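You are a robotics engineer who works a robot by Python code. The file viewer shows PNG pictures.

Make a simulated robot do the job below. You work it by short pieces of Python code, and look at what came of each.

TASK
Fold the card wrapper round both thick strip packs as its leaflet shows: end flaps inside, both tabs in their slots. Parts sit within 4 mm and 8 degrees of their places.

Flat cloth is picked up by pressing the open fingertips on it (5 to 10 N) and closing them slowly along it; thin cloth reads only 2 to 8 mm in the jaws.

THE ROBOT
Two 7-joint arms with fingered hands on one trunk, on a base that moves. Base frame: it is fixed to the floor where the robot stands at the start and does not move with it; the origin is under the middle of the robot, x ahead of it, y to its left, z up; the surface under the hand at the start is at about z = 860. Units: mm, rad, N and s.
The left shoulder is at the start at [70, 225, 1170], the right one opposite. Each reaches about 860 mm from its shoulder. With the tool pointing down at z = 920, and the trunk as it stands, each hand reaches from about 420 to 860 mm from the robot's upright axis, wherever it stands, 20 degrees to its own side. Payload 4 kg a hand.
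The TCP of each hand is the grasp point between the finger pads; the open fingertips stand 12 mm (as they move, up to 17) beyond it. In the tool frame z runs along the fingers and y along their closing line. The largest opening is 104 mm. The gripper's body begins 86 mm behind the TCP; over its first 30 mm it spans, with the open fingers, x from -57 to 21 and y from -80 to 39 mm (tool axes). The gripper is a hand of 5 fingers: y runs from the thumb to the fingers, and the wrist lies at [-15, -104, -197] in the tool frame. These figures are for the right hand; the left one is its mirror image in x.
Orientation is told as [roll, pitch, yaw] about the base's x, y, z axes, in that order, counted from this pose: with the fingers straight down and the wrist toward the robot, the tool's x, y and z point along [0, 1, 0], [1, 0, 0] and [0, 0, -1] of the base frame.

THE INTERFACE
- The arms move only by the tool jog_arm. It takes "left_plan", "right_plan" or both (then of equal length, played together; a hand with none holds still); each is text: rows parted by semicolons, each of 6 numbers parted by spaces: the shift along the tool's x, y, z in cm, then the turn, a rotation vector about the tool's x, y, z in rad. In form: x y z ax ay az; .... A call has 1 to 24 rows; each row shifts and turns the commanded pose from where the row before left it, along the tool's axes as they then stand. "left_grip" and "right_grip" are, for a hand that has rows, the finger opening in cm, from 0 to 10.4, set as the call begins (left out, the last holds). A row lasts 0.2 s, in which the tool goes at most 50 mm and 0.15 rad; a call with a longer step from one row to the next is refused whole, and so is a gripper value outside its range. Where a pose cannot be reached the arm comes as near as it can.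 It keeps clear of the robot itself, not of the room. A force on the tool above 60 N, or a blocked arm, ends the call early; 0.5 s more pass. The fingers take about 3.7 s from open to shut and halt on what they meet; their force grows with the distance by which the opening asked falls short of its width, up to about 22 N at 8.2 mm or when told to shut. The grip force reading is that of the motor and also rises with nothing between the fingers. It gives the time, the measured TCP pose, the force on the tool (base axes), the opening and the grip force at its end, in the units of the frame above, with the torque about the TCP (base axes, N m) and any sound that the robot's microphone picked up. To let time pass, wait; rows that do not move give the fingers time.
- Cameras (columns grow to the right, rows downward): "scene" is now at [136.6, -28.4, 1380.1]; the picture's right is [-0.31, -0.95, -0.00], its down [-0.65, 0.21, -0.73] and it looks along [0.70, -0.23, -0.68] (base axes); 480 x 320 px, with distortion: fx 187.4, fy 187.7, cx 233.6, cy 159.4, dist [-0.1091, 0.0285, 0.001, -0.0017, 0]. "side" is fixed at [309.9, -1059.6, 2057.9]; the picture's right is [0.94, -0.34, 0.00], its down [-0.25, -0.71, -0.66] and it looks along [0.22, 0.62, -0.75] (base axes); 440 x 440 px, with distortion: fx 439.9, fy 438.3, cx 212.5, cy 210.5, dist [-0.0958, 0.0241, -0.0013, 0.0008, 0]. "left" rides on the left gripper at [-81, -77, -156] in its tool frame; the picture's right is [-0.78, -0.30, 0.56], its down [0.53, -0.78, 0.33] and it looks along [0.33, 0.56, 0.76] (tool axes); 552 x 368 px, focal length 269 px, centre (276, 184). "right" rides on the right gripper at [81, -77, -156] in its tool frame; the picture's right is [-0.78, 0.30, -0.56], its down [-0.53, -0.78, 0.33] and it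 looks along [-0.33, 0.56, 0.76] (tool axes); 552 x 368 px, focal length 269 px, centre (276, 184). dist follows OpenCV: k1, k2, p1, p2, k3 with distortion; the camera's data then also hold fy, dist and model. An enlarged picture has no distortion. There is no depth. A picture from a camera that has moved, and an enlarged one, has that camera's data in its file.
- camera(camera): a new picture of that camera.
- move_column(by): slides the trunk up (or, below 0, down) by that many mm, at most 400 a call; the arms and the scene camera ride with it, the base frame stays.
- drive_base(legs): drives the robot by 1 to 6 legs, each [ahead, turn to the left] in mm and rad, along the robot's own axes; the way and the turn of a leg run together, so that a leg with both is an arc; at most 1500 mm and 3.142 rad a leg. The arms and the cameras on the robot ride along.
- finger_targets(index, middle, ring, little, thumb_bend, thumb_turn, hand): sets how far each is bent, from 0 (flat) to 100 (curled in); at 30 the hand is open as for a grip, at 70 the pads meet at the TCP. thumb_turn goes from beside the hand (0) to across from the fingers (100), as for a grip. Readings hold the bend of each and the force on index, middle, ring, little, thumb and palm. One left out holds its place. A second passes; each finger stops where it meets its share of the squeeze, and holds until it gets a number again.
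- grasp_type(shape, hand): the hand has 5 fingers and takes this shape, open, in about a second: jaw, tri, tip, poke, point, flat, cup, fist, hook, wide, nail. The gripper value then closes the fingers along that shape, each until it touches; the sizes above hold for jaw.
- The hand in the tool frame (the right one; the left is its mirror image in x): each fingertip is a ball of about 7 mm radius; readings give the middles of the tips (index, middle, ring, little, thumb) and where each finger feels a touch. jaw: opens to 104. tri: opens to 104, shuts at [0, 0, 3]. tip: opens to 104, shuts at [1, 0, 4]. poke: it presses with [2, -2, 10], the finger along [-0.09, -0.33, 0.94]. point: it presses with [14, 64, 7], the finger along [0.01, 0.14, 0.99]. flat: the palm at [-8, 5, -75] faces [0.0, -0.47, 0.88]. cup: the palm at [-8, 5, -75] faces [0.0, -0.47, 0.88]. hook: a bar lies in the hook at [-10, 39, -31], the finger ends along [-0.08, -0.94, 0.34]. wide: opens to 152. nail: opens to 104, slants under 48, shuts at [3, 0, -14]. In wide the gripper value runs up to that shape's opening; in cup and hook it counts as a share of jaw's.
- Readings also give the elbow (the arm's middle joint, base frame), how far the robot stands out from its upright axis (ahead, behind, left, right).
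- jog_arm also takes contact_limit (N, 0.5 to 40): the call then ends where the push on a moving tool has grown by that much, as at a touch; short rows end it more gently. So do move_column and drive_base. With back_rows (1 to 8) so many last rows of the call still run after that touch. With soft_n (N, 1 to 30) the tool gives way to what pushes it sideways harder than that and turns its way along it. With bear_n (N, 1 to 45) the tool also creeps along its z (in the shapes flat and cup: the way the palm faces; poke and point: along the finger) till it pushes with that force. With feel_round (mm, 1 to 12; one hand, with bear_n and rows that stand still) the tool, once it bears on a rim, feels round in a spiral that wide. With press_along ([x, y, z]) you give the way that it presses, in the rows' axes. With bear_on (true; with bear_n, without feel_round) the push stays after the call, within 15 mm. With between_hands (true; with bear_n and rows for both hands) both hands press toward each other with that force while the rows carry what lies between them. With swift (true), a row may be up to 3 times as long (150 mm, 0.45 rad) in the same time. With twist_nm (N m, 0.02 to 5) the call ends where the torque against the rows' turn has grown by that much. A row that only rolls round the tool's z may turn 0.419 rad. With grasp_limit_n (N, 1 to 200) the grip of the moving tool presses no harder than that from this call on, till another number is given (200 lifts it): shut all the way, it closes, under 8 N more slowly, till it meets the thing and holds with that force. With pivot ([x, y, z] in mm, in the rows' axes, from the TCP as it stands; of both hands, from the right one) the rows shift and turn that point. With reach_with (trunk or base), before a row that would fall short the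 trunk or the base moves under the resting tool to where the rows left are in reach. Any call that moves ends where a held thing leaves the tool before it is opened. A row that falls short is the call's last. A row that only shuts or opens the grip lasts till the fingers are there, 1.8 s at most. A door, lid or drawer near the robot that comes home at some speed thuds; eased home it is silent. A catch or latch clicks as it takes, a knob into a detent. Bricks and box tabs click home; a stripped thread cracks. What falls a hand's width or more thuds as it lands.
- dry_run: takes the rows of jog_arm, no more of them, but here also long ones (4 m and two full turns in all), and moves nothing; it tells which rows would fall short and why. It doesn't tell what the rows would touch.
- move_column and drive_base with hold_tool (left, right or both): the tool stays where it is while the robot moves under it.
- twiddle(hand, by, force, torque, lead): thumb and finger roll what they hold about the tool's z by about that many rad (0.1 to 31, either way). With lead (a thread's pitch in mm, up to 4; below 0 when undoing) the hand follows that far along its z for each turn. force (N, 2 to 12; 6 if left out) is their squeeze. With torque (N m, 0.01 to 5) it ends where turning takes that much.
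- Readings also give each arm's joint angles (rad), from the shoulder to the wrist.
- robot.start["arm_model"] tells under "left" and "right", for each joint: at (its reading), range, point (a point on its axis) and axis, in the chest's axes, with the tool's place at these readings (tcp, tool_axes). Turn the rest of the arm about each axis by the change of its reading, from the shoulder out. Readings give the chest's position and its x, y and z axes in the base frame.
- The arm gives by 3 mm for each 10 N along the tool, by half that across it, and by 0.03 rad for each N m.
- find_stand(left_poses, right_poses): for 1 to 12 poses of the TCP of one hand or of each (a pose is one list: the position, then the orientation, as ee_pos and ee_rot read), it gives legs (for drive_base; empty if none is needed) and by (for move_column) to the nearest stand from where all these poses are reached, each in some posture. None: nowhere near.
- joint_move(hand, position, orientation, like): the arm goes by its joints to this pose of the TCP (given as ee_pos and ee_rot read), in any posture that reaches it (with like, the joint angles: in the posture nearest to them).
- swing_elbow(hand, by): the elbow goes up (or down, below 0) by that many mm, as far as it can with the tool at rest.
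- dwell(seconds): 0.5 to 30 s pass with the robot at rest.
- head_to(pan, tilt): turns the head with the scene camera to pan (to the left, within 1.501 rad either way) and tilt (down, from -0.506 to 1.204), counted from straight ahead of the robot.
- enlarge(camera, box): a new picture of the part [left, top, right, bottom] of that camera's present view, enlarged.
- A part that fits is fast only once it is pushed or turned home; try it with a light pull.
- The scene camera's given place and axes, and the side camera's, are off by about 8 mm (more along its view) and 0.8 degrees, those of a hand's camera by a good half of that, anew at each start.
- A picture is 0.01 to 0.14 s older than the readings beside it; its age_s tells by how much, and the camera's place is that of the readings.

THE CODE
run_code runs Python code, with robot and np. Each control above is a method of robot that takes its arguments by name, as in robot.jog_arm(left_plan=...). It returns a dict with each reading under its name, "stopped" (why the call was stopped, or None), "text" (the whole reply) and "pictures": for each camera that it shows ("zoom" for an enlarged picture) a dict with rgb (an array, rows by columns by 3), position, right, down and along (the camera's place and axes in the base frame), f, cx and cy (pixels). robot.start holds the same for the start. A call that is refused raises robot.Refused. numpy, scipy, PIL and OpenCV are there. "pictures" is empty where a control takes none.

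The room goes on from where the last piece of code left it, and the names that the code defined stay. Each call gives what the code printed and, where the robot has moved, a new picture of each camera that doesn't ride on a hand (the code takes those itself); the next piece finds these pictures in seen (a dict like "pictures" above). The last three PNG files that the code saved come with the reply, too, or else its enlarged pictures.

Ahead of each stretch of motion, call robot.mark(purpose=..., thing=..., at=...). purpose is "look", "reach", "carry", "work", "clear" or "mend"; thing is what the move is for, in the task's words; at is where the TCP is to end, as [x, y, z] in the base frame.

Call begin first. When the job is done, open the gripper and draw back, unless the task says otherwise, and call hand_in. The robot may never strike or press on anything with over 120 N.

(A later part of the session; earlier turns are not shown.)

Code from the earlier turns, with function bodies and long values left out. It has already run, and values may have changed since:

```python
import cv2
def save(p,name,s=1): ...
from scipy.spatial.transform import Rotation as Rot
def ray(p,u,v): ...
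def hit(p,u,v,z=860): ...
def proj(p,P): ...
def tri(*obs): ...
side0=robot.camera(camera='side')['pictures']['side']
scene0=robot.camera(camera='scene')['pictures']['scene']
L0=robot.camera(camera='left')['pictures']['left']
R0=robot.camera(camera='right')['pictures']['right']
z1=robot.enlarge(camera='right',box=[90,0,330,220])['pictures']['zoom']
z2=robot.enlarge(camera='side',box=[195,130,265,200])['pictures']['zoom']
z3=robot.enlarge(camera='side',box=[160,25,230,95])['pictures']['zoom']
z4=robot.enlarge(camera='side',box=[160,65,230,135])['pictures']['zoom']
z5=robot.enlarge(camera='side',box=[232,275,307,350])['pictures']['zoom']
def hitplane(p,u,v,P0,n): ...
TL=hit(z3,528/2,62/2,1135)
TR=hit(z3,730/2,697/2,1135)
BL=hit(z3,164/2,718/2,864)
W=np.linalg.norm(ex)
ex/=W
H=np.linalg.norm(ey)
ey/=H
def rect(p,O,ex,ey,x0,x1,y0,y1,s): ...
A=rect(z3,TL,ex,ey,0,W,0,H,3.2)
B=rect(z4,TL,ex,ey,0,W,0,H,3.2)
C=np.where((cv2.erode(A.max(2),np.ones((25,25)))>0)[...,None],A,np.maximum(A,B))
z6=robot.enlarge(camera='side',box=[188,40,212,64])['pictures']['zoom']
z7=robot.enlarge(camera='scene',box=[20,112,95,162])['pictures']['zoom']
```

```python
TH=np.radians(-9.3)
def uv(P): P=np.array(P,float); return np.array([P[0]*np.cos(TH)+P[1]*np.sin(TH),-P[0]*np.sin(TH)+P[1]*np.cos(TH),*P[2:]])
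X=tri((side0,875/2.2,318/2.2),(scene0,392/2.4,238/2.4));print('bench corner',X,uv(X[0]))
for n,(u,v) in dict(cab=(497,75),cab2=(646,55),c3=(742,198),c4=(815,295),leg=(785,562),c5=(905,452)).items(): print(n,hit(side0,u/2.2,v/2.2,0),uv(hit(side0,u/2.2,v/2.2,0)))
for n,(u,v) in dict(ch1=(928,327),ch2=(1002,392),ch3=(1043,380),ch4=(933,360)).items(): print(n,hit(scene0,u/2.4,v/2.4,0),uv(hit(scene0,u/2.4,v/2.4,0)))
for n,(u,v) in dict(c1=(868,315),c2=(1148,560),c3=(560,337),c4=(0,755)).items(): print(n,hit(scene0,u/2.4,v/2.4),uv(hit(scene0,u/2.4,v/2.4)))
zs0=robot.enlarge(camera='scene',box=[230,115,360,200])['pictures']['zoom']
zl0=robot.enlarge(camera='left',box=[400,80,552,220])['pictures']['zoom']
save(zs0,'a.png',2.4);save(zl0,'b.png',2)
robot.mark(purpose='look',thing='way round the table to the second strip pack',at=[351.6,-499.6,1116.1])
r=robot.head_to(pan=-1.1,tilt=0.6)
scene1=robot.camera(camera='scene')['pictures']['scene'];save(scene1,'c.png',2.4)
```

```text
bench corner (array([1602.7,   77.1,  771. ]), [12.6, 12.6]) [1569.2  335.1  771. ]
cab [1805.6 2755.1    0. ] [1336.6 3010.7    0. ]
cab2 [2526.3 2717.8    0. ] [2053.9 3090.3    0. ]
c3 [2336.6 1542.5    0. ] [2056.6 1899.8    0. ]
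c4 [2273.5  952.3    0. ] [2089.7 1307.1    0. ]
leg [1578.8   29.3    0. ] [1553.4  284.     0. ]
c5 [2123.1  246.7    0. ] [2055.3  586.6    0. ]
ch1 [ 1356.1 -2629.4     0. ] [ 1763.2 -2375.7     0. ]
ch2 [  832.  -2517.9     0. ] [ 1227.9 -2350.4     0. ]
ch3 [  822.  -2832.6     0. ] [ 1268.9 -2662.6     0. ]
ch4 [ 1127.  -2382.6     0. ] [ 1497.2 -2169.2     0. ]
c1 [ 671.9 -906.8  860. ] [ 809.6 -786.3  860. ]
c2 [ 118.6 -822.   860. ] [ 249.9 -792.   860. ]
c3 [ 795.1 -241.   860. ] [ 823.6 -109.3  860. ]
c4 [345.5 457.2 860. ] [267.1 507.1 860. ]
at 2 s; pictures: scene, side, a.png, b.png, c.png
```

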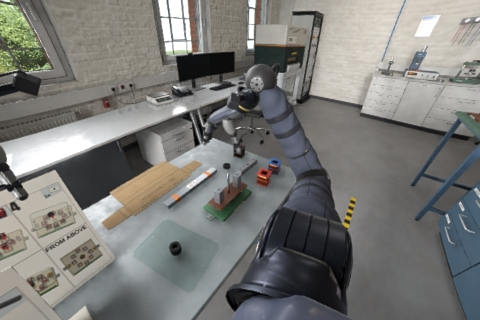

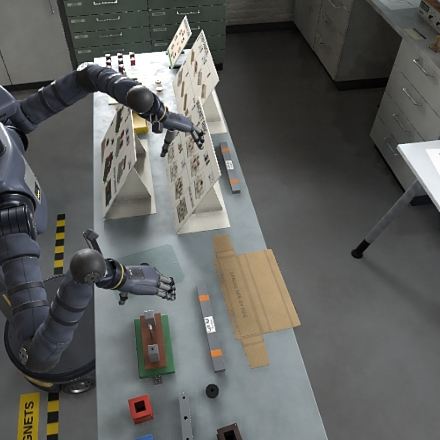

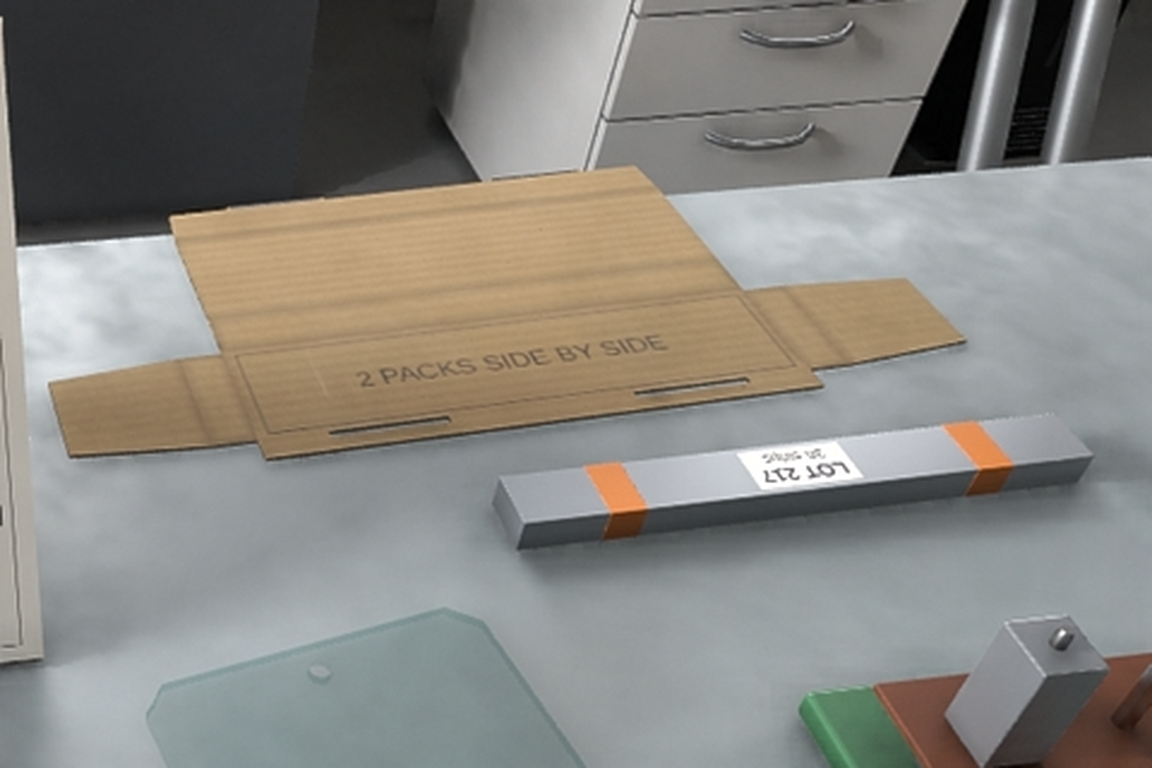

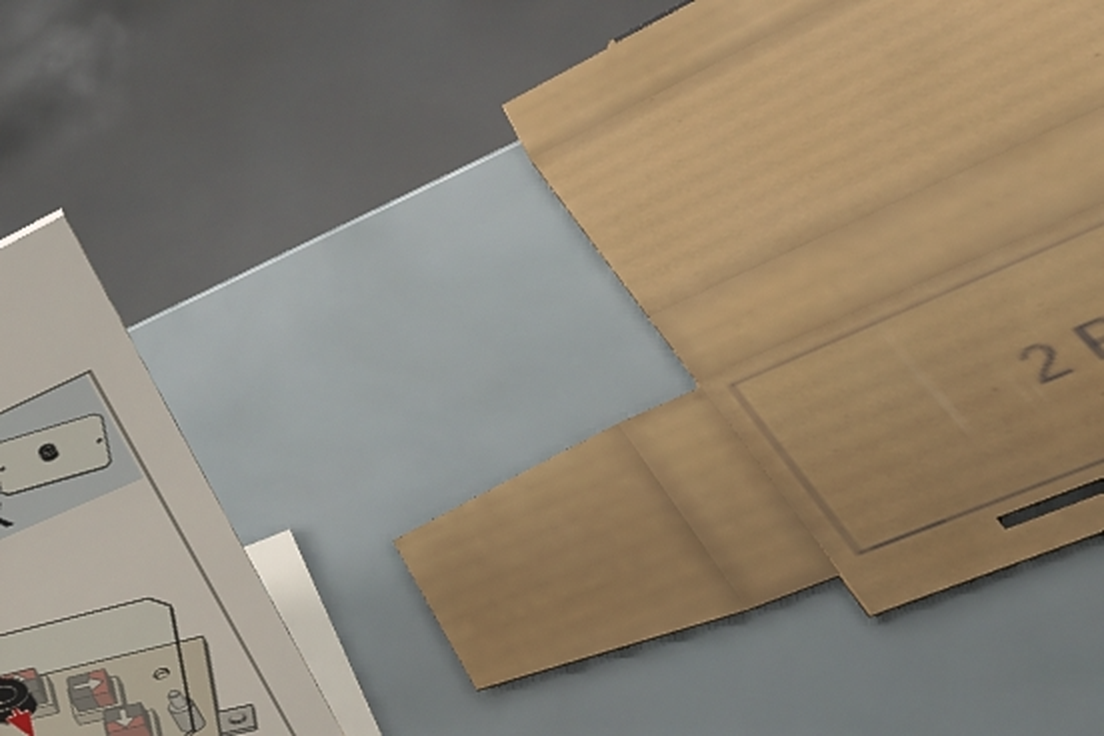

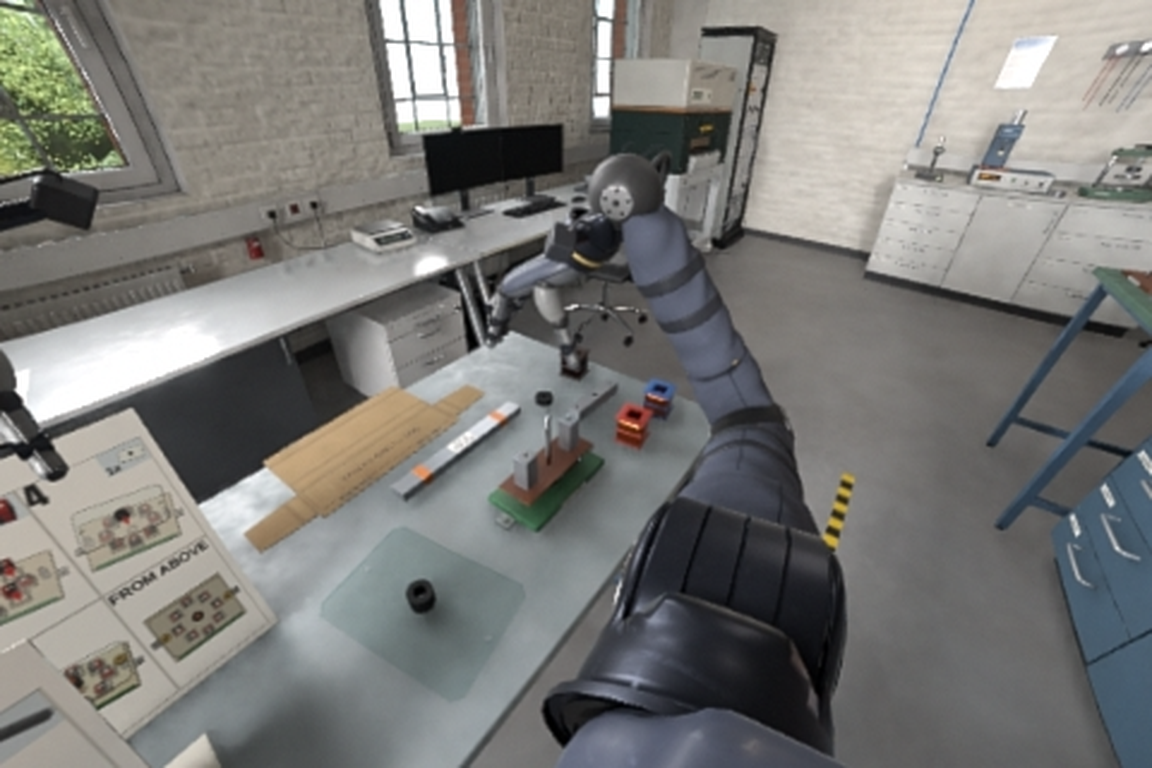

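```python
U=np.array([np.cos(TH),np.sin(TH),0]);V=np.array([-np.sin(TH),np.cos(TH),0]);Z=np.array([0,0,1.])
for n,(u,v) in dict(bl1=(990,445),bl2=(1000,528),bc=(1062,590),bc2=(1090,665),ch1=(628,342),ch2=(642,320),ch3=(577,340),leg=(487,345),tape=(847,476)).items(): print(n,uv(hit(scene1,u/2.4,v/2.4,0)))
for n,(u,v) in dict(b1=(70,420),b2=(300,322),b3=(470,258)).items(): print(n,uv(hit(scene1,u/2.4,v/2.4,740)),uv(hit(scene1,u/2.4,v/2.4,770)))
for n,(u,v) in dict(b1=(392,238),b2=(640,230),b3=(840,222),b4=(1050,214)).items(): print(n,uv(hit(scene0,u/2.4,v/2.4,740)),uv(hit(scene0,u/2.4,v/2.4,770)))
print(uv(tri((side0,875/2.2,318/2.2),(L0,362/1.6,90/1.6))[0]), uv(hit(L0,508/1.6,213/1.6,0)))
# wrapper corners
pts=dict(
 bnl=[(z1,334/2,247/2),(zs0,267/2.4,458/2.4),(zl0,871/2,613/2)],
 bnr=[(z1,764/2,608/2),(zs0,823/2.4,385/2.4),(z5,52/2,753/2)],
 fl1=[(z1,197/2,92/2),(zs0,70/2.4,455/2.4),(zl0,477/2,688/2)],
 fl2=[(z1,276/2,55/2),(zs0,49/2.4,382/2.4),(zl0,395/2,541/2)],
 cl=[(z1,552/2,104/2),(zs0,170/2.4,216/2.4),(zl0,503/2,106/2)],
 cr=[(z1,871/2,411/2),(zs0,636/2.4,166/2.4),(z5,798/2,577/2)],
 il=[(z1,432/2,181/2),(zs0,220/2.4,352/2.4),(zl0,697/2,387/2)],
 ir=[(z1,814/2,524/2),(zs0,744/2.4,290/2.4),(z5,354/2,688/2)],
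 fr1=[(z1,886/2,680/2),(zs0,965/2.4,341/2.4),(side0,557/2.2,809/2.2)],
 o1=[(z1,368/2,243/2),(zs0,270/2.4,434/2.4),(zl0,861/2,553/2)],
 o2=[(z1,437/2,192/2),(zs0,237/2.4,355/2.4),(zl0,732/2,385/2)],
 o3=[(z1,768/2,583/2),(zs0,797/2.4,365/2.4),(z5,111/2,717/2)],
 o4=[(z1,802/2,522/2),(zs0,736/2.4,294/2.4),(z5,331/2,668/2)],
 p1=[(z1,405/2,449/2),(zs0,524/2.4,523/2.4)],
 p1b=[(z1,398/2,467/2),(zs0,518/2.4,548/2.4)],
 p2=[(z1,446/2,414/2),(zs0,499/2.4,477/2.4)],
)
for n,o in pts.items():
    X,e=tri(*o);print(n,X,uv(X),e,[uv(hit(*k,862))[:2] for k in o])
```

```text
bl1 [ -719.4 -2528.2     0. ]
bl2 [ -711. -1925.     0.]
bc [ -869.1 -1720.1     0. ]
bc2 [ -880.1 -1446.5     0. ]
ch1 [ 1233.6 -2323.8     0. ]
ch2 [ 1307.5 -2655.3     0. ]
ch3 [ 1507.9 -2152.5     0. ]
leg [ 1925.6 -1767.6     0. ]
tape [ -126.5 -1869.1     0. ]
b1 [1562.8   19.5  740. ] [1496.    15.4  770. ]
b2 [1584.2 -610.9  740. ] [1516.4 -586.1  770. ]
b3 [ 1563.  -1380.2   740. ] [ 1496.2 -1320.    770. ]
b1 [1615.1  339.1  740. ] [1546.   322.9  770. ]
b2 [1540.3 -494.1  740. ] [1474.7 -471.2  770. ]
b3 [ 1546.7 -1287.6   740. ] [ 1480.7 -1227.5   770. ]
b4 [ 1568.4 -2369.9   740. ] [ 1501.4 -2259.1   770. ]
[1571.8  340.5  775.9] [1593.3  280.3    0. ]
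bnl [ 601.1 -293.8  863.8] [ 640.6 -192.8  863.8] [6.1, 3.2, 4.8] [array([ 649.2, -192.7]), array([ 638.7, -194.7]), array([ 638. , -189.2])]
bnr [ 557.3 -575.   874.7] [ 642.9 -477.4  874.7] [10.2, 8.0, 3.7] [array([ 663.8, -488.4]), array([ 646.8, -478.9]), array([ 641.2, -470.7])]
fl1 [ 629.9 -205.1  865.4] [ 654.8 -100.6  865.4] [5.5, 3.7, 5.4] [array([663.8, -99. ]), array([ 654.7, -103.7]), array([653. , -95.9])]
fl2 [ 682.1 -212.   865.5] [707.4 -99.  865.5] [6.1, 4.2, 5.7] [array([718.3, -96.8]), array([ 706.8, -102.2]), array([705.9, -93.9])]
cl [ 797.  -321.6  864. ] [ 838.5 -188.5  864. ] [7.7, 5.7, 5.8] [array([ 853. , -187.2]), array([ 833.4, -191.2]), array([ 836.7, -183.4])]
cr [ 749.9 -596.1  875.7] [ 836.3 -467.1  875.7] [9.3, 9.0, 2.5] [array([ 866.8, -477.4]), array([ 840.5, -470. ]), array([ 840.6, -458.3])]
il [ 679.8 -303.4  862.9] [ 719.8 -189.5  862.9] [7.3, 3.8, 5.7] [array([ 730.1, -189.7]), array([ 716. , -191.1]), array([ 716.4, -184.9])]
ir [ 633.2 -585.2  874.8] [ 719.4 -475.2  874.8] [10.1, 8.6, 2.7] [array([ 743.3, -486.7]), array([ 722.9, -476.5]), array([ 720.3, -467.4])]
fr1 [ 568.2 -668.6  872.2] [ 668.7 -568.   872.2] [9.9, 9.3, 2.9] [array([ 687.4, -582.7]), array([ 667. , -567.6]), array([ 670.5, -561.2])]
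o1 [ 616.6 -302.7  862.8] [ 657.4 -199.1  862.8] [6.7, 3.3, 5.2] [array([ 666.1, -199.6]), array([ 654.3, -200.4]), array([ 654.1, -195. ])]
o2 [ 674.1 -309.7  864.2] [ 715.3 -196.7  864.2] [7.0, 4.3, 5.4] [array([ 726.6, -196. ]), array([ 712.5, -199. ]), array([ 712.9, -192.4])]
o3 [ 573.7 -571.6  875.3] [ 658.6 -471.4  875.3] [9.8, 7.9, 3.1] [array([ 680.2, -482.1]), array([ 662.7, -473.8]), array([ 657.9, -464. ])]
o4 [ 630.1 -578.1  874.6] [ 715.2 -468.6  874.6] [9.0, 7.5, 2.6] [array([ 737.1, -479.2]), array([ 720.3, -470.7]), array([ 715.9, -461.1])]
p1 [ 520.9 -381.2  873. ] [ 575.6 -292.   873. ] [3.2, 3.2] [array([ 585.9, -288.7]), array([ 580.9, -298.1])]
p1b [ 520.7 -382.2  856.1] [ 575.6 -293.   856.1] [3.1, 3.1] [array([ 575.6, -292.9]), array([ 567. , -289.7])]
p2 [ 550.7 -386.1  872.5] [ 605.9 -292.1  872.5] [3.9, 3.9] [array([ 617.6, -288.7]), array([ 610.3, -297.7])]
at 2 s; pictures: none, as the robot has not moved
```

```python
from scipy.optimize import least_squares
AM=robot.start['arm_model']
R00=np.array([[0,1,0],[1,0,0],[0,0,-1.]]).T
def Rof(rpy): return Rot.from_euler('xyz',rpy).as_matrix()@R00
def rpyof(R): return Rot.from_matrix(R@R00.T).as_euler('xyz')
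def fk(h,q):
    m=AM[h];R=np.eye(3);t=np.zeros(3);P=[]
    for i in range(7):
        p=np.array(m['point'][i]);a=np.array(m['axis'][i]);a=a/np.linalg.norm(a)
        P.append(R@p+t)
        Ri=Rot.from_rotvec(a*(q[i]-m['at'][i])).as_matrix()
        t=R@(p-Ri@p)+t;R=R@Ri
    return R@np.array(m['tcp'])+t,R@np.array(m['tool_axes']).T,P
def ik(h,p,R,q0=None,cz=1169.5):
    m=AM[h];q0=np.array(m['at'] if q0 is None else q0);lo,hi=np.array(m['range']).T
    def f(q):
        a,b,_=fk(h,q);return np.r_[a-(np.array(p)-[0,0,cz]),300*Rot.from_matrix(b@R.T).as_rotvec(),0.5*(q-q0)]
    s=least_squares(f,np.clip(q0,lo+.031,hi-.031),bounds=(lo+.03,hi-.03));return s.x,np.linalg.norm(s.fun[:6])
np.set_printoptions(precision=2)
for h,p,rpy in [('right',[452,-572,870],[0,0,0]),('right',[520,0,872],[0,0,0]),('right',[565,0,872],[0,0,0]),('right',[450,-250,960],[0,0,0]),('right',[533,-225,862],[0,0,0]),('right',[533,-80,900],[0,0,0]),('left',[630,97,870],[0,0,0]),('left',[520,0,872],[0,0,0]),('left',[520,0,972],[0,0,0]),('left',[533,225,862],[0,0,0]),('left',[390,80,845],[0,-1.0,0]),('left',[390,80,845],[0,-0.5,0]),('left',[390,80,845],[0,-1.0,-0.6]),('left',[440,80,850],[0,0,0])]:
    for cz in (1169.5,1270):
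        q,e=ik(h,p,Rof(rpy),cz=cz);print(h,p,rpy,cz,q,round(e,1),fk(h,q)[2][3]+[0,0,cz])
def sim(legs,s):
    u,v,th=s
    for d,a in legs:
        if abs(a)<1e-6: u+=d*np.cos(th);v+=d*np.sin(th)
        else: u+=d/a*(np.sin(th+a)-np.sin(th));v-=d/a*(np.cos(th+a)-np.cos(th))
        th+=a
    return np.array([u,v,th])
legs=[[-200,-1.733],[870,0],[1045,1.571]]
for i in range(1,4):print(sim(legs[:i],[0,0,-TH]))
```

```text
right [452, -572, 870] [0, 0, 0] 1169.5 [-0.09  0.9   0.53  1.63  1.05 -1.31 -0.28] 0.0 [  69.24 -488.64  970.47]
right [452, -572, 870] [0, 0, 0] 1270 [-0.09  0.75  0.45  1.48  0.98 -1.13 -0.43] 0.0 [  67.38 -456.83 1034.67]
right [520, 0, 872] [0, 0, 0] 1169.5 [ 0.53 -0.01 -0.7   1.85 -0.08 -1.77  0.68] 0.0 [ 249.66 -209.3   892.59]
right [520, 0, 872] [0, 0, 0] 1270 [ 0.33 -0.03 -0.66  1.71 -0.21 -1.47  0.65] 0.0 [ 192.35 -203.53  963.75]
right [565, 0, 872] [0, 0, 0] 1169.5 [ 0.61 -0.04 -0.64  1.69 -0.06 -1.68  0.64] 0.0 [ 270.39 -200.18  907.91]
right [565, 0, 872] [0, 0, 0] 1270 [ 0.43 -0.06 -0.6   1.54 -0.18 -1.4   0.61] 0.0 [ 222.17 -192.29  978.47]
right [450, -250, 960] [0, 0, 0] 1169.5 [ 0.41  0.61 -0.14  2.37  0.58 -1.93  0.55] 0.0 [ 196.15 -410.68  927.18]
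right [450, -250, 960] [0, 0, 0] 1270 [ 0.1   0.53 -0.13  2.29  0.37 -1.62  0.44] 0.0 [ 117.23 -389.83  987.61]
right [533, -225, 862] [0, 0, 0] 1169.5 [ 0.35  0.41 -0.25  2.02  0.3  -1.61  0.39] 0.0 [ 193.   -351.44  890.17]
right [533, -225, 862] [0, 0, 0] 1270 [ 0.18  0.32 -0.22  1.85  0.18 -1.33  0.3 ] 0.0 [ 145.15 -324.3   963.96]
right [533, -80, 900] [0, 0, 0] 1169.5 [ 0.55  0.15 -0.55  1.97  0.08 -1.81  0.59] 0.0 [ 257.11 -262.62  899.79]
right [533, -80, 900] [0, 0, 0] 1270 [ 0.34  0.12 -0.52  1.84 -0.05 -1.52  0.53] 0.0 [ 195.72 -253.04  965.7 ]
left [630, 97, 870] [0, 0, 0] 1169.5 [ 1.48  0.51 -1.75  1.57 -2.29  1.1  -1.83] 0.0 [ 365.91  368.95 1138.05]
left [630, 97, 870] [0, 0, 0] 1270 [ 1.3   0.45 -1.81  1.42 -2.46  0.96 -1.76] 0.0 [ 364.05  349.82 1185.05]
left [520, 0, 872] [0, 0, 0] 1169.5 [ 1.48  0.34 -1.79  1.85 -2.38  1.38 -1.47] 0.0 [ 385.92  316.65 1137.43]
left [520, 0, 872] [0, 0, 0] 1270 [ 1.3   0.3  -1.88  1.7  -2.58  1.26 -1.41] 0.0 [ 377.57  303.52 1178.  ]
left [520, 0, 972] [0, 0, 0] 1169.5 [ 1.66  0.36 -1.67  1.9  -2.16  1.48 -1.55] 0.0 [ 384.55  322.98 1195.83]
left [520, 0, 972] [0, 0, 0] 1270 [ 1.48  0.34 -1.79  1.85 -2.38  1.38 -1.47] 0.0 [ 385.9   316.6  1237.63]
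left [533, 225, 862] [0, 0, 0] 1169.5 [ 1.46  0.99 -1.8   2.02 -2.42  1.06 -1.83] 0.0 [ 265.38  490.59 1143.55]
left [533, 225, 862] [0, 0, 0] 1270 [ 1.25  0.91 -1.84  1.85 -2.65  0.92 -1.7 ] 0.0 [ 275.59  473.26 1196.04]
left [390, 80, 845] [0, -1.0, 0] 1169.5 [ 1.68 -0.09 -2.54  2.21 -2.83  1.98 -0.46] 116.5 [ 397.18  183.75 1189.47]
left [390, 80, 845] [0, -1.0, 0] 1270 [ 1.37 -0.14 -2.54  1.88 -2.83  1.98 -0.5 ] 138.3 [ 385.2   167.87 1189.2 ]
left [390, 80, 845] [0, -0.5, 0] 1169.5 [ 1.64  0.01 -2.54  2.38 -2.83  1.95 -0.44] 9.5 [ 400.28  217.57 1174.86]
left [390, 80, 845] [0, -0.5, 0] 1270 [ 1.4  -0.03 -2.54  2.09 -2.83  1.9  -0.5 ] 46.4 [ 391.54  202.83 1197.31]
left [390, 80, 845] [0, -1.0, -0.6] 1169.5 [-0.38  0.69 -0.42  2.14 -2.83 -0.16 -2.97] 38.7 [ -9.09 429.28 921.55]
left [390, 80, 845] [0, -1.0, -0.6] 1270 [-0.26  0.65 -0.61  1.76 -2.83 -0.46 -2.97] 48.4 [  17.59  415.47 1004.63]
left [440, 80, 850] [0, 0, 0] 1169.5 [ 1.41  0.6  -1.86  2.22 -2.56  1.46 -1.36] 0.0 [ 348.    396.84 1119.7 ]
left [440, 80, 850] [0, 0, 0] 1270 [ 1.22  0.56 -1.96  2.04 -2.8   1.34 -1.3 ] 0.0 [ 339.45  383.49 1162.44]
[-134.06  113.88   -1.57]
[-133.96 -756.12   -1.57]
[  531.43 -1421.23     0.  ]
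at 2 s; pictures: none, as the robot has not moved
```

```python
def W(u,v,z): return U*u+V*v+Z*z
def pose_uv(r):
    x,y,h=r['robot x, y, heading'];return np.r_[uv([x,y]),h-TH]
robot.mark(purpose='reach',thing='strip packs and wrapper, from the far side of the table',at=W(869,167,1116).round().tolist())
robot.head_to(pan=0,tilt=0.85)
r=robot.drive_base(legs=[[-200,-1.733],[870,0],[1030,1.571]])
print(r['text']);print(pose_uv(r))
s2=robot.camera(camera='scene')['pictures']['scene'];save(s2,'a.png',2.4)
```

```text
t: 17.7
left_ee_pos: [900.8, -1673.8, 1182.2]
left_ee_rot: [0.0, 0.0, -0.135]
left_wrist_force: [0.0, 0.4, -0.6]
left_ft_torque: [0.0, -0.02, 0.01]
left_grip_width: 103.5
left_grasp_force: 0.0
left_shape: jaw
left_bend: [30.0, 30.0, 30.0, 30.0, 30.0, 97.0]
left_finger forces: [0.0, 0.0, 0.1, 0.0, 0.1, 0.1]
left_fingertips: [[-6.0, 58.4, 3.0], [10.3, 58.9, 3.8], [27.7, 60.5, 0.1], [42.9, 57.0, -19.0], [-0.1, -58.8, 1.9]]
left_joint angles: [1.974, 0.003, -1.457, 1.234, -1.838, 1.595, -1.929]
left_elbow: [740.7, -1345.9, 1300.7]
right_ee_pos: [622.8, -2046.1, 1115.7]
right_ee_rot: [0.001, 0.0, -0.133]
right_wrist_force: [-0.5, 0.3, -0.4]
right_ft_torque: [-0.01, 0.01, -0.01]
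right_grip_width: 103.8
right_grasp_force: 0.0
right_shape: jaw
right_bend: [30.0, 30.0, 30.0, 30.0, 30.0, 97.0]
right_finger forces: [0.1, 0.0, 0.0, 0.1, 0.0, 0.0]
right_fingertips: [[5.5, 58.7, 3.0], [-10.7, 58.3, 4.7], [-28.0, 58.8, 0.2], [-42.5, 56.7, -19.3], [-0.9, -59.1, 1.8]]
right_joint angles: [-0.061, 1.173, 0.986, 2.046, 1.401, -1.913, 0.143]
right_elbow: [342.8, -2045.5, 1057.5]
trunk travel left (down, up): [-665.0, 275.0]
robot x, y, heading: [344.9, -1505.7, -0.133]
stands out: [653.0, 270.0, 308.0, 599.0]
chest position: [342.2, -1504.4, 1169.6]
chest axes: [[0.991, -0.1339, 0.0], [0.1339, 0.991, 0.0003], [-0.0001, -0.0003, 1.0]]
head pan, tilt: [0.0, 0.85]
cut short: leg 1, 3
[  583.69 -1430.17     0.03]
at 18 s; pictures: scene, side, a.png
```

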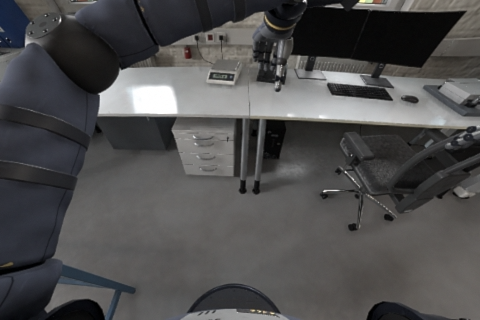

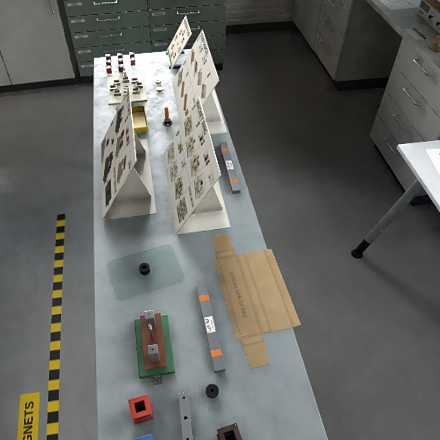

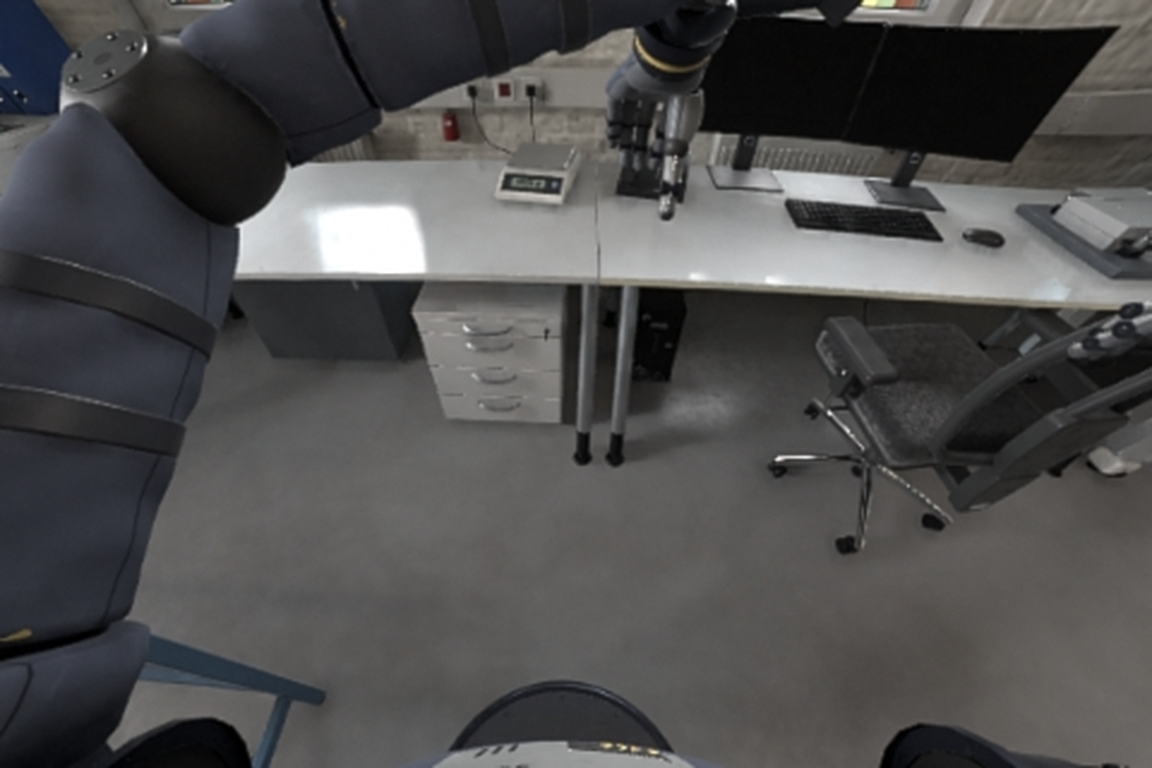

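```python
print(r['stopped'],r.get('cut short'))
for n,(u,v) in dict(w1=(777,474),w2=(846,550),w3=(935,526),w4=(812,415),leg1=(582,460),leg2=(615,461),cab=(445,420),cab2=(560,424),dark=(400,360),dark2=(272,357),tleg=(320,697)).items(): print(n,uv(hit(s2,u/2.4,v/2.4,0)))
for n,(u,v) in dict(b1=(240,273),b2=(599,278),b3=(1100,300)).items(): print(n,uv(hit(s2,u/2.4,v/2.4,740)))
print(uv(hit(s2,960/2.4,500/2.4,650)),uv(hit(s2,1120/2.4,420/2.4,850)),uv(hit(s2,885/2.4,375/2.4,680)))
side1=robot.camera(camera='side')['pictures']['side']
za=robot.enlarge(camera='side',box=[85,40,195,150])['pictures']['zoom'];save(za,'a.png',2)
a=robot.camera(camera='right'); save(a['pictures']['right'],'b.png',1.6)
zb=robot.enlarge(camera='side',box=[200,225,275,300])['pictures']['zoom'];save(zb,'c.png',2)
```

```text
None leg 1, 3
w1 [ 1512.15 -2169.23    -0.  ]
w2 [ 1234.94 -2325.42     0.  ]
w3 [ 1312.35 -2678.17     0.  ]
w4 [ 1778.07 -2389.94     0.  ]
leg1 [ 1558.03 -1477.54     0.  ]
leg2 [ 1556.72 -1594.28    -0.  ]
cab [1718.1  -957.22   -0.  ]
cab2 [ 1712.72 -1395.16     0.  ]
dark [2029.66 -697.32    0.  ]
dark2 [2036.49  -99.8     0.  ]
tleg [ 803.21 -791.22    0.  ]
b1 [1620.11 -580.63  740.  ]
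b2 [ 1601.2  -1491.92   740.  ]
b3 [ 1592.51 -2788.23   740.  ]
[ 1079.53 -2162.36   650.  ] [ 1120.24 -2313.02   850.  ] [ 1365.18 -2123.53   680.  ]
at 18 s; pictures: a.png, b.png, c.png
```

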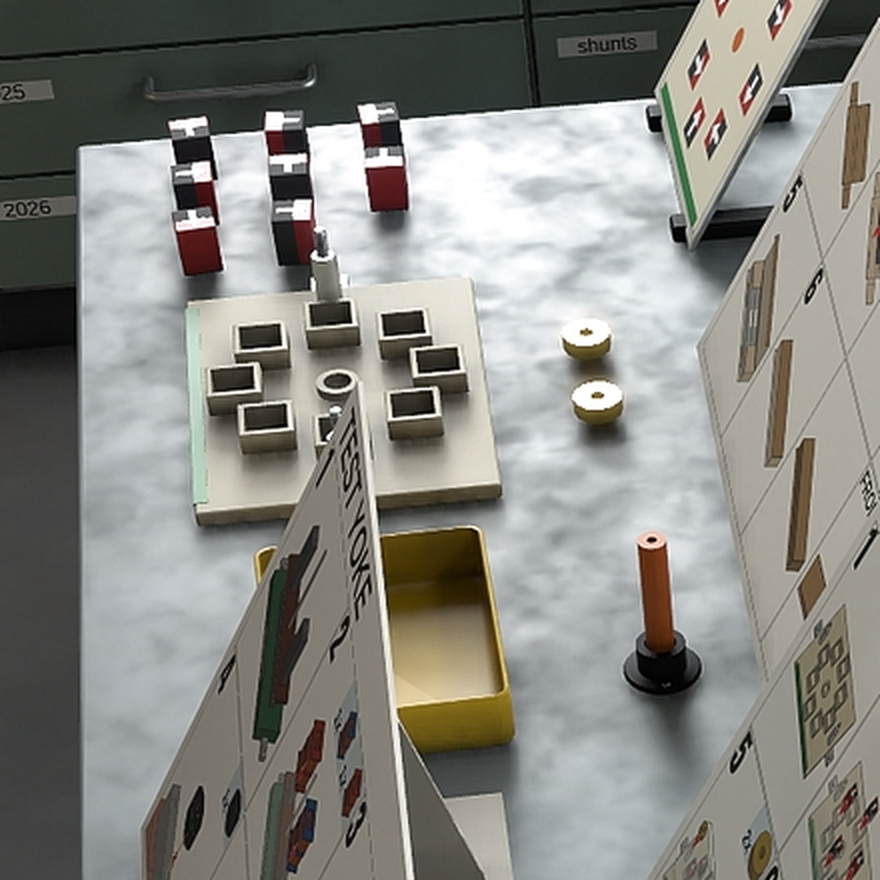

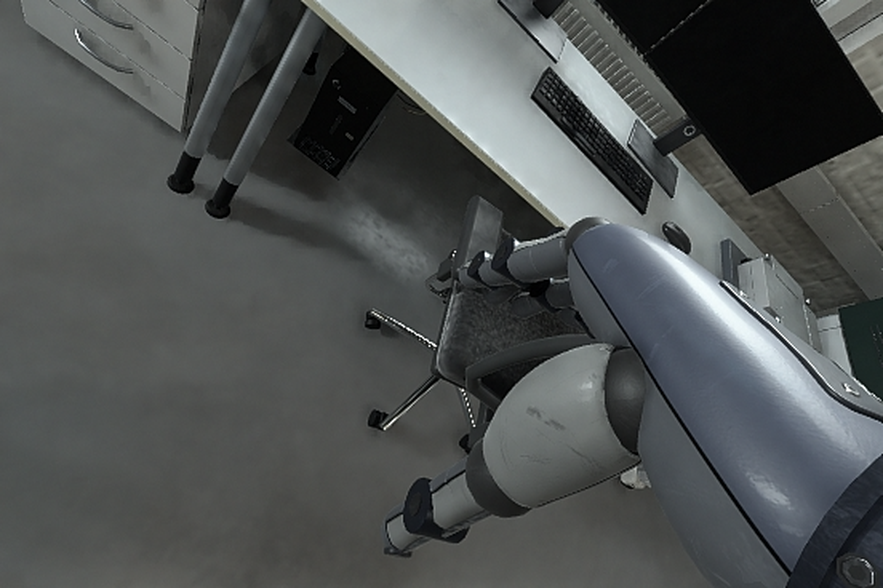

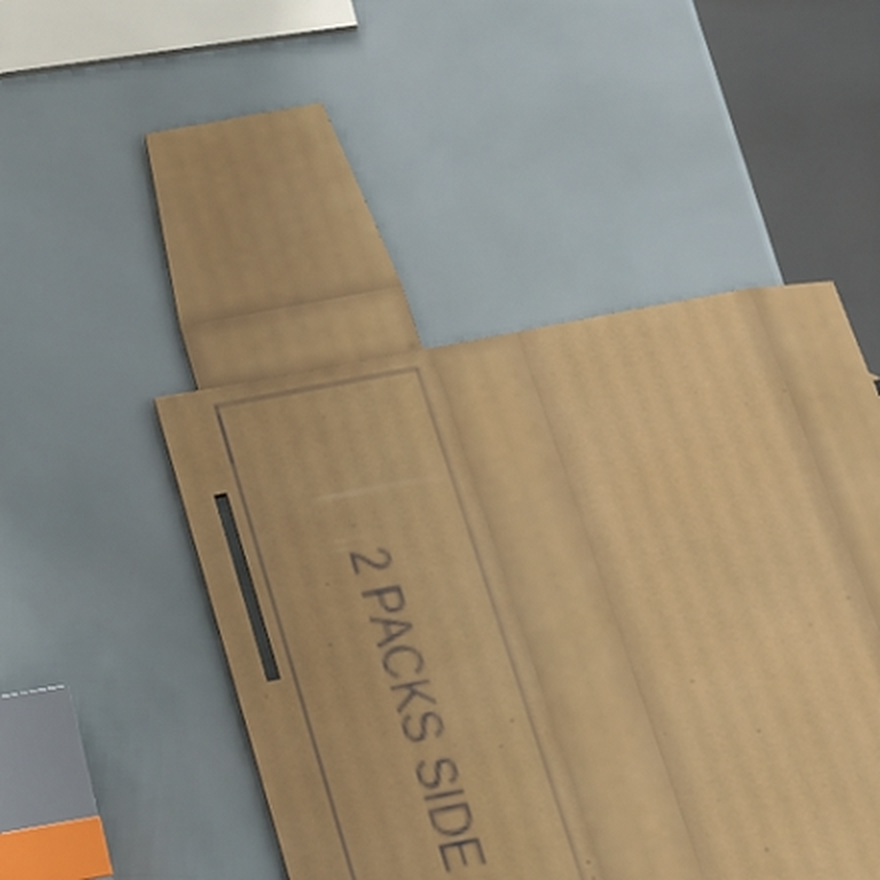

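```python
legs=[[893,1.44],[530,0],[0,1.68]]
print(sim(legs,pose_uv(r)))
r=robot.drive_base(legs=legs)
print(r['text']);print(pose_uv(r))
s3=robot.camera(camera='scene')['pictures']['scene'];save(s3,'a.png',2.4)
R3=robot.camera(camera='right')['pictures']['right'];save(R3,'b.png',2)
L3=robot.camera(camera='left')['pictures']['left'];save(L3,'c.png',2)
```

```text
[1236.16 -345.85    3.15]
t: 29.1
left_ee_pos: [640.8, -331.0, 1181.7]
left_ee_rot: [0.001, -0.001, 2.911]
left_wrist_force: [0.8, -0.1, 0.3]
left_ft_torque: [0.01, -0.01, 0.03]
left_grip_width: 103.5
left_grasp_force: 0.0
left_shape: jaw
left_bend: [30.0, 30.0, 30.0, 30.0, 30.0, 97.0]
left_finger forces: [0.1, 0.1, 0.1, 0.0, 0.0, 0.0]
left_fingertips: [[-6.0, 58.4, 3.0], [10.3, 58.9, 3.8], [27.7, 60.5, 0.1], [42.9, 57.0, -19.0], [-0.1, -58.8, 1.9]]
left_joint angles: [1.974, 0.003, -1.457, 1.232, -1.836, 1.593, -1.93]
left_elbow: [773.2, -669.9, 1302.5]
right_ee_pos: [952.5, 12.2, 1115.9]
right_ee_rot: [0.0, 0.0, 2.911]
right_wrist_force: [-0.2, 0.5, -0.6]
right_ft_torque: [0.01, 0.03, 0.0]
right_grip_width: 103.8
right_grasp_force: 0.0
right_shape: jaw
right_bend: [30.0, 30.0, 30.0, 30.0, 30.0, 97.0]
right_finger forces: [0.0, 0.0, 0.0, 0.0, 0.0, 0.1]
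right_fingertips: [[5.5, 58.7, 3.0], [-10.7, 58.3, 4.7], [-28.0, 58.8, 0.2], [-42.5, 56.7, -19.3], [-0.9, -59.1, 1.8]]
right_joint angles: [-0.061, 1.173, 0.984, 2.046, 1.401, -1.913, 0.143]
right_elbow: [1229.5, -14.0, 1058.9]
trunk travel left (down, up): [-665.0, 275.0]
robot x, y, heading: [1181.1, -555.1, 2.909]
stands out: [654.0, 270.0, 308.0, 599.0]
chest position: [1182.7, -553.7, 1171.0]
chest axes: [[-0.9735, 0.2286, 0.0], [-0.2286, -0.9735, 0.0004], [0.0001, 0.0004, 1.0]]
head pan, tilt: [0.0, 0.85]
cut short: leg 1
[1255.28 -356.93    3.07]
at 29 s; pictures: scene, side, a.png, b.png, c.png
```

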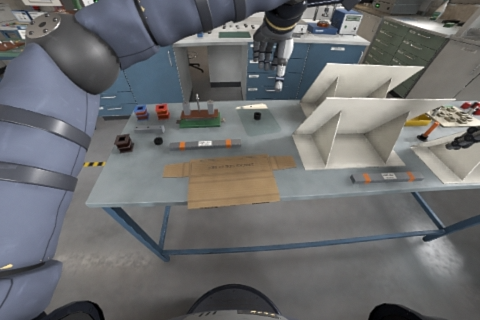

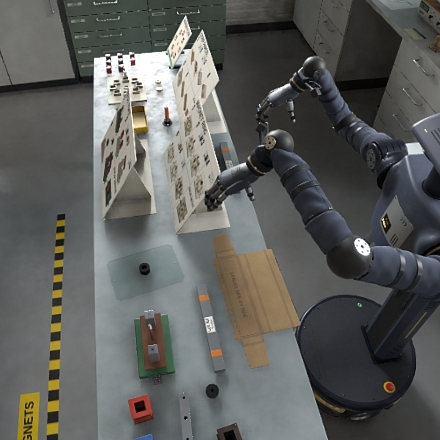

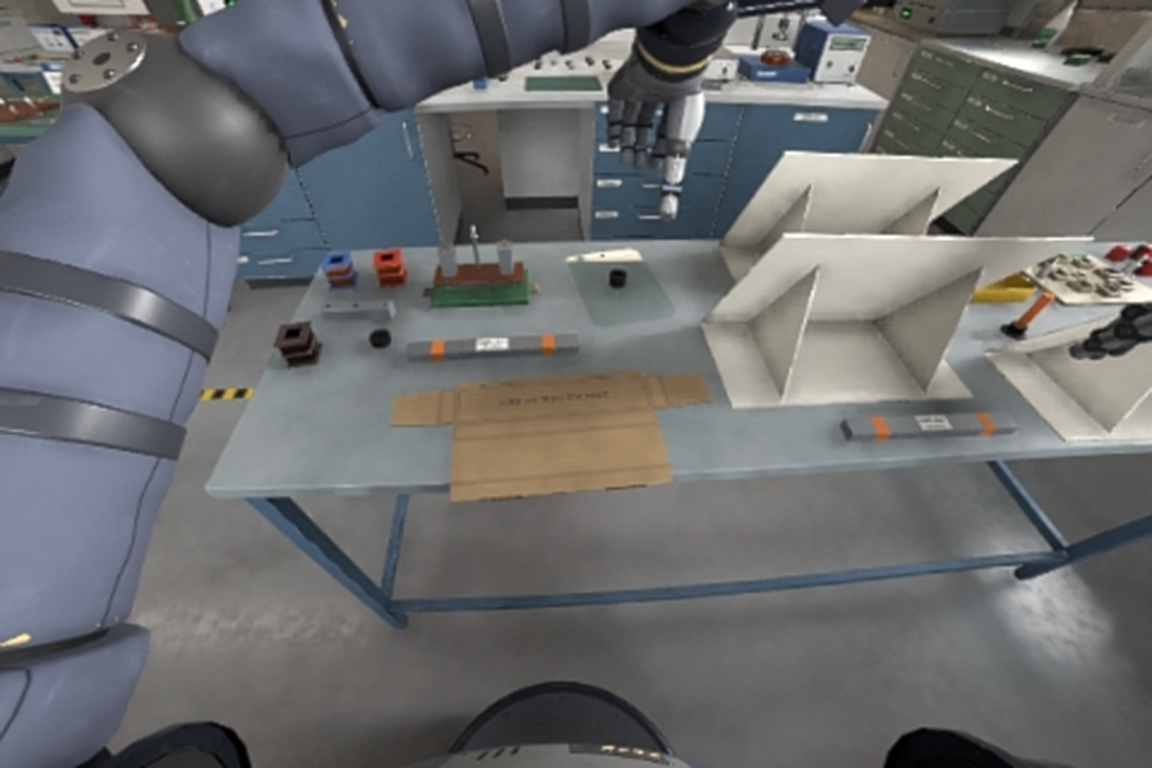

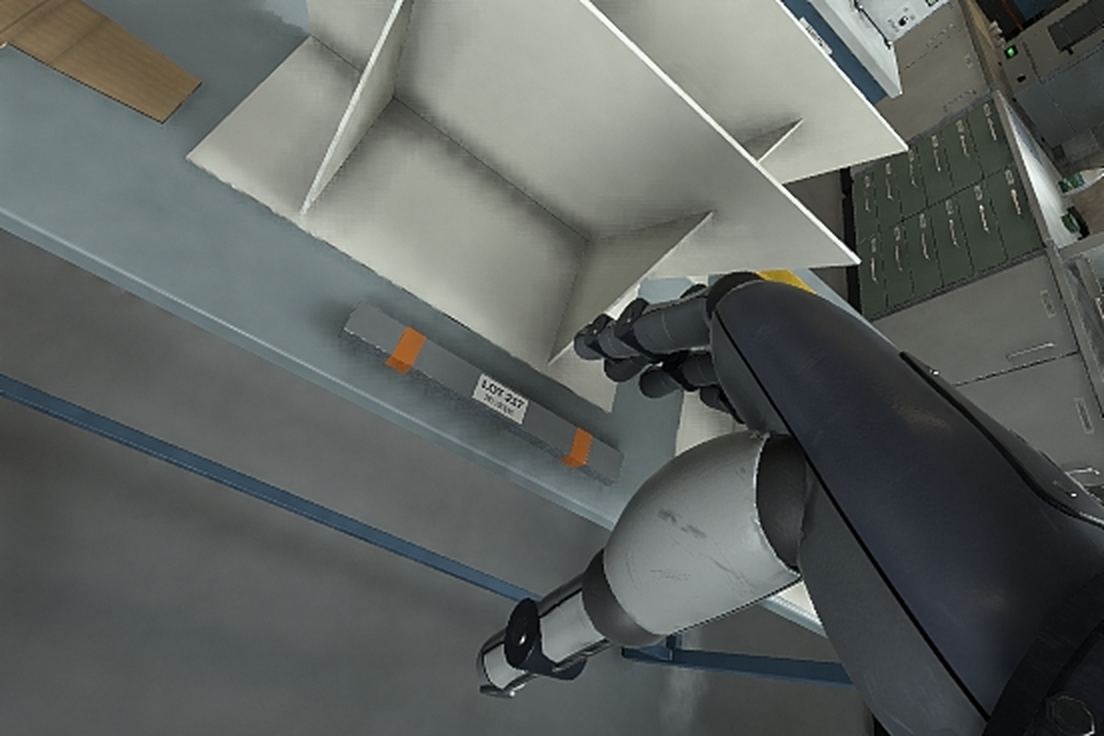

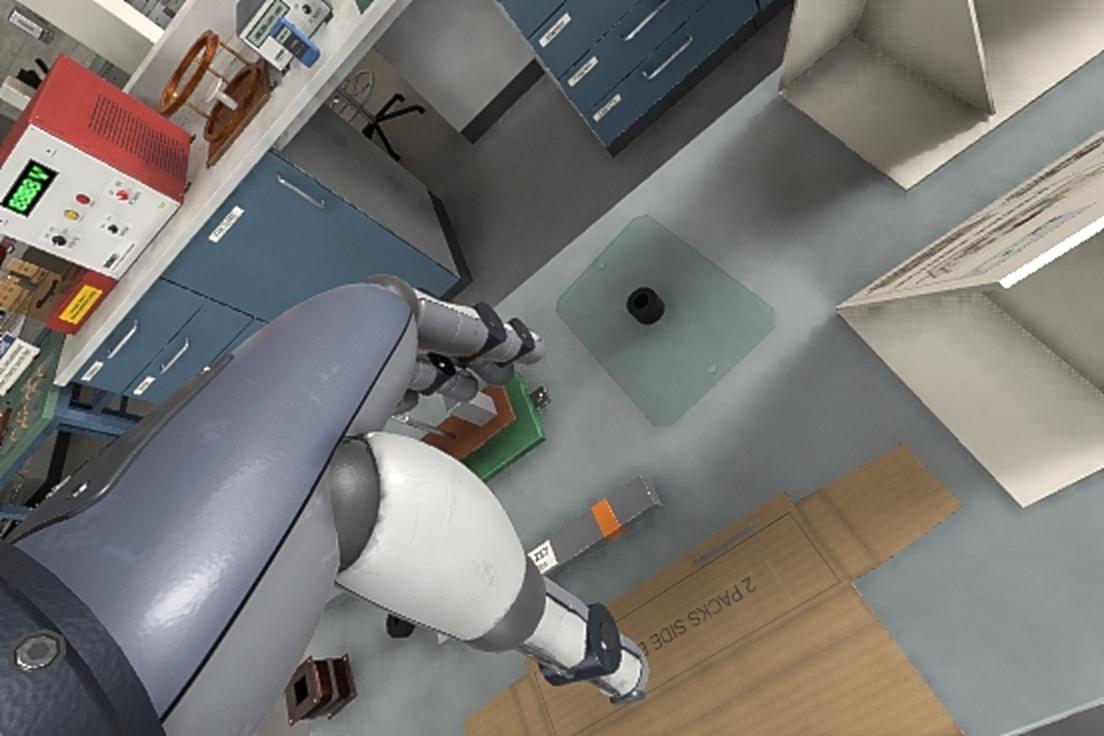

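```python
def zoom(c,box,name=None,s=2):
    p=robot.enlarge(camera=c,box=[int(b) for b in box])['pictures']['zoom'];p['cam']=c
    if name: save(p,name,s)
    return p
def cam(c,name=None,s=2):
    p=robot.camera(camera=c)['pictures'][c];p['cam']=c
    if name: save(p,name,s)
    return p
for p in (side0,side1,z2,z5,zb): p['cam']='side'
for p in (scene0,scene1,zs0,s3): p['cam']='scene'
for p in (R0,z1,R3): p['cam']='right'
for p in (L0,zl0,L3): p['cam']='left'
zs3=zoom('scene',[155,125,305,225],'a.png',2.4)
zl3=zoom('left',[290,205,500,345],'b.png',2)
zs4=zoom('scene',[295,135,430,205],'c.png',2.4)
```

```text
at 29 s; pictures: a.png, b.png, c.png
```

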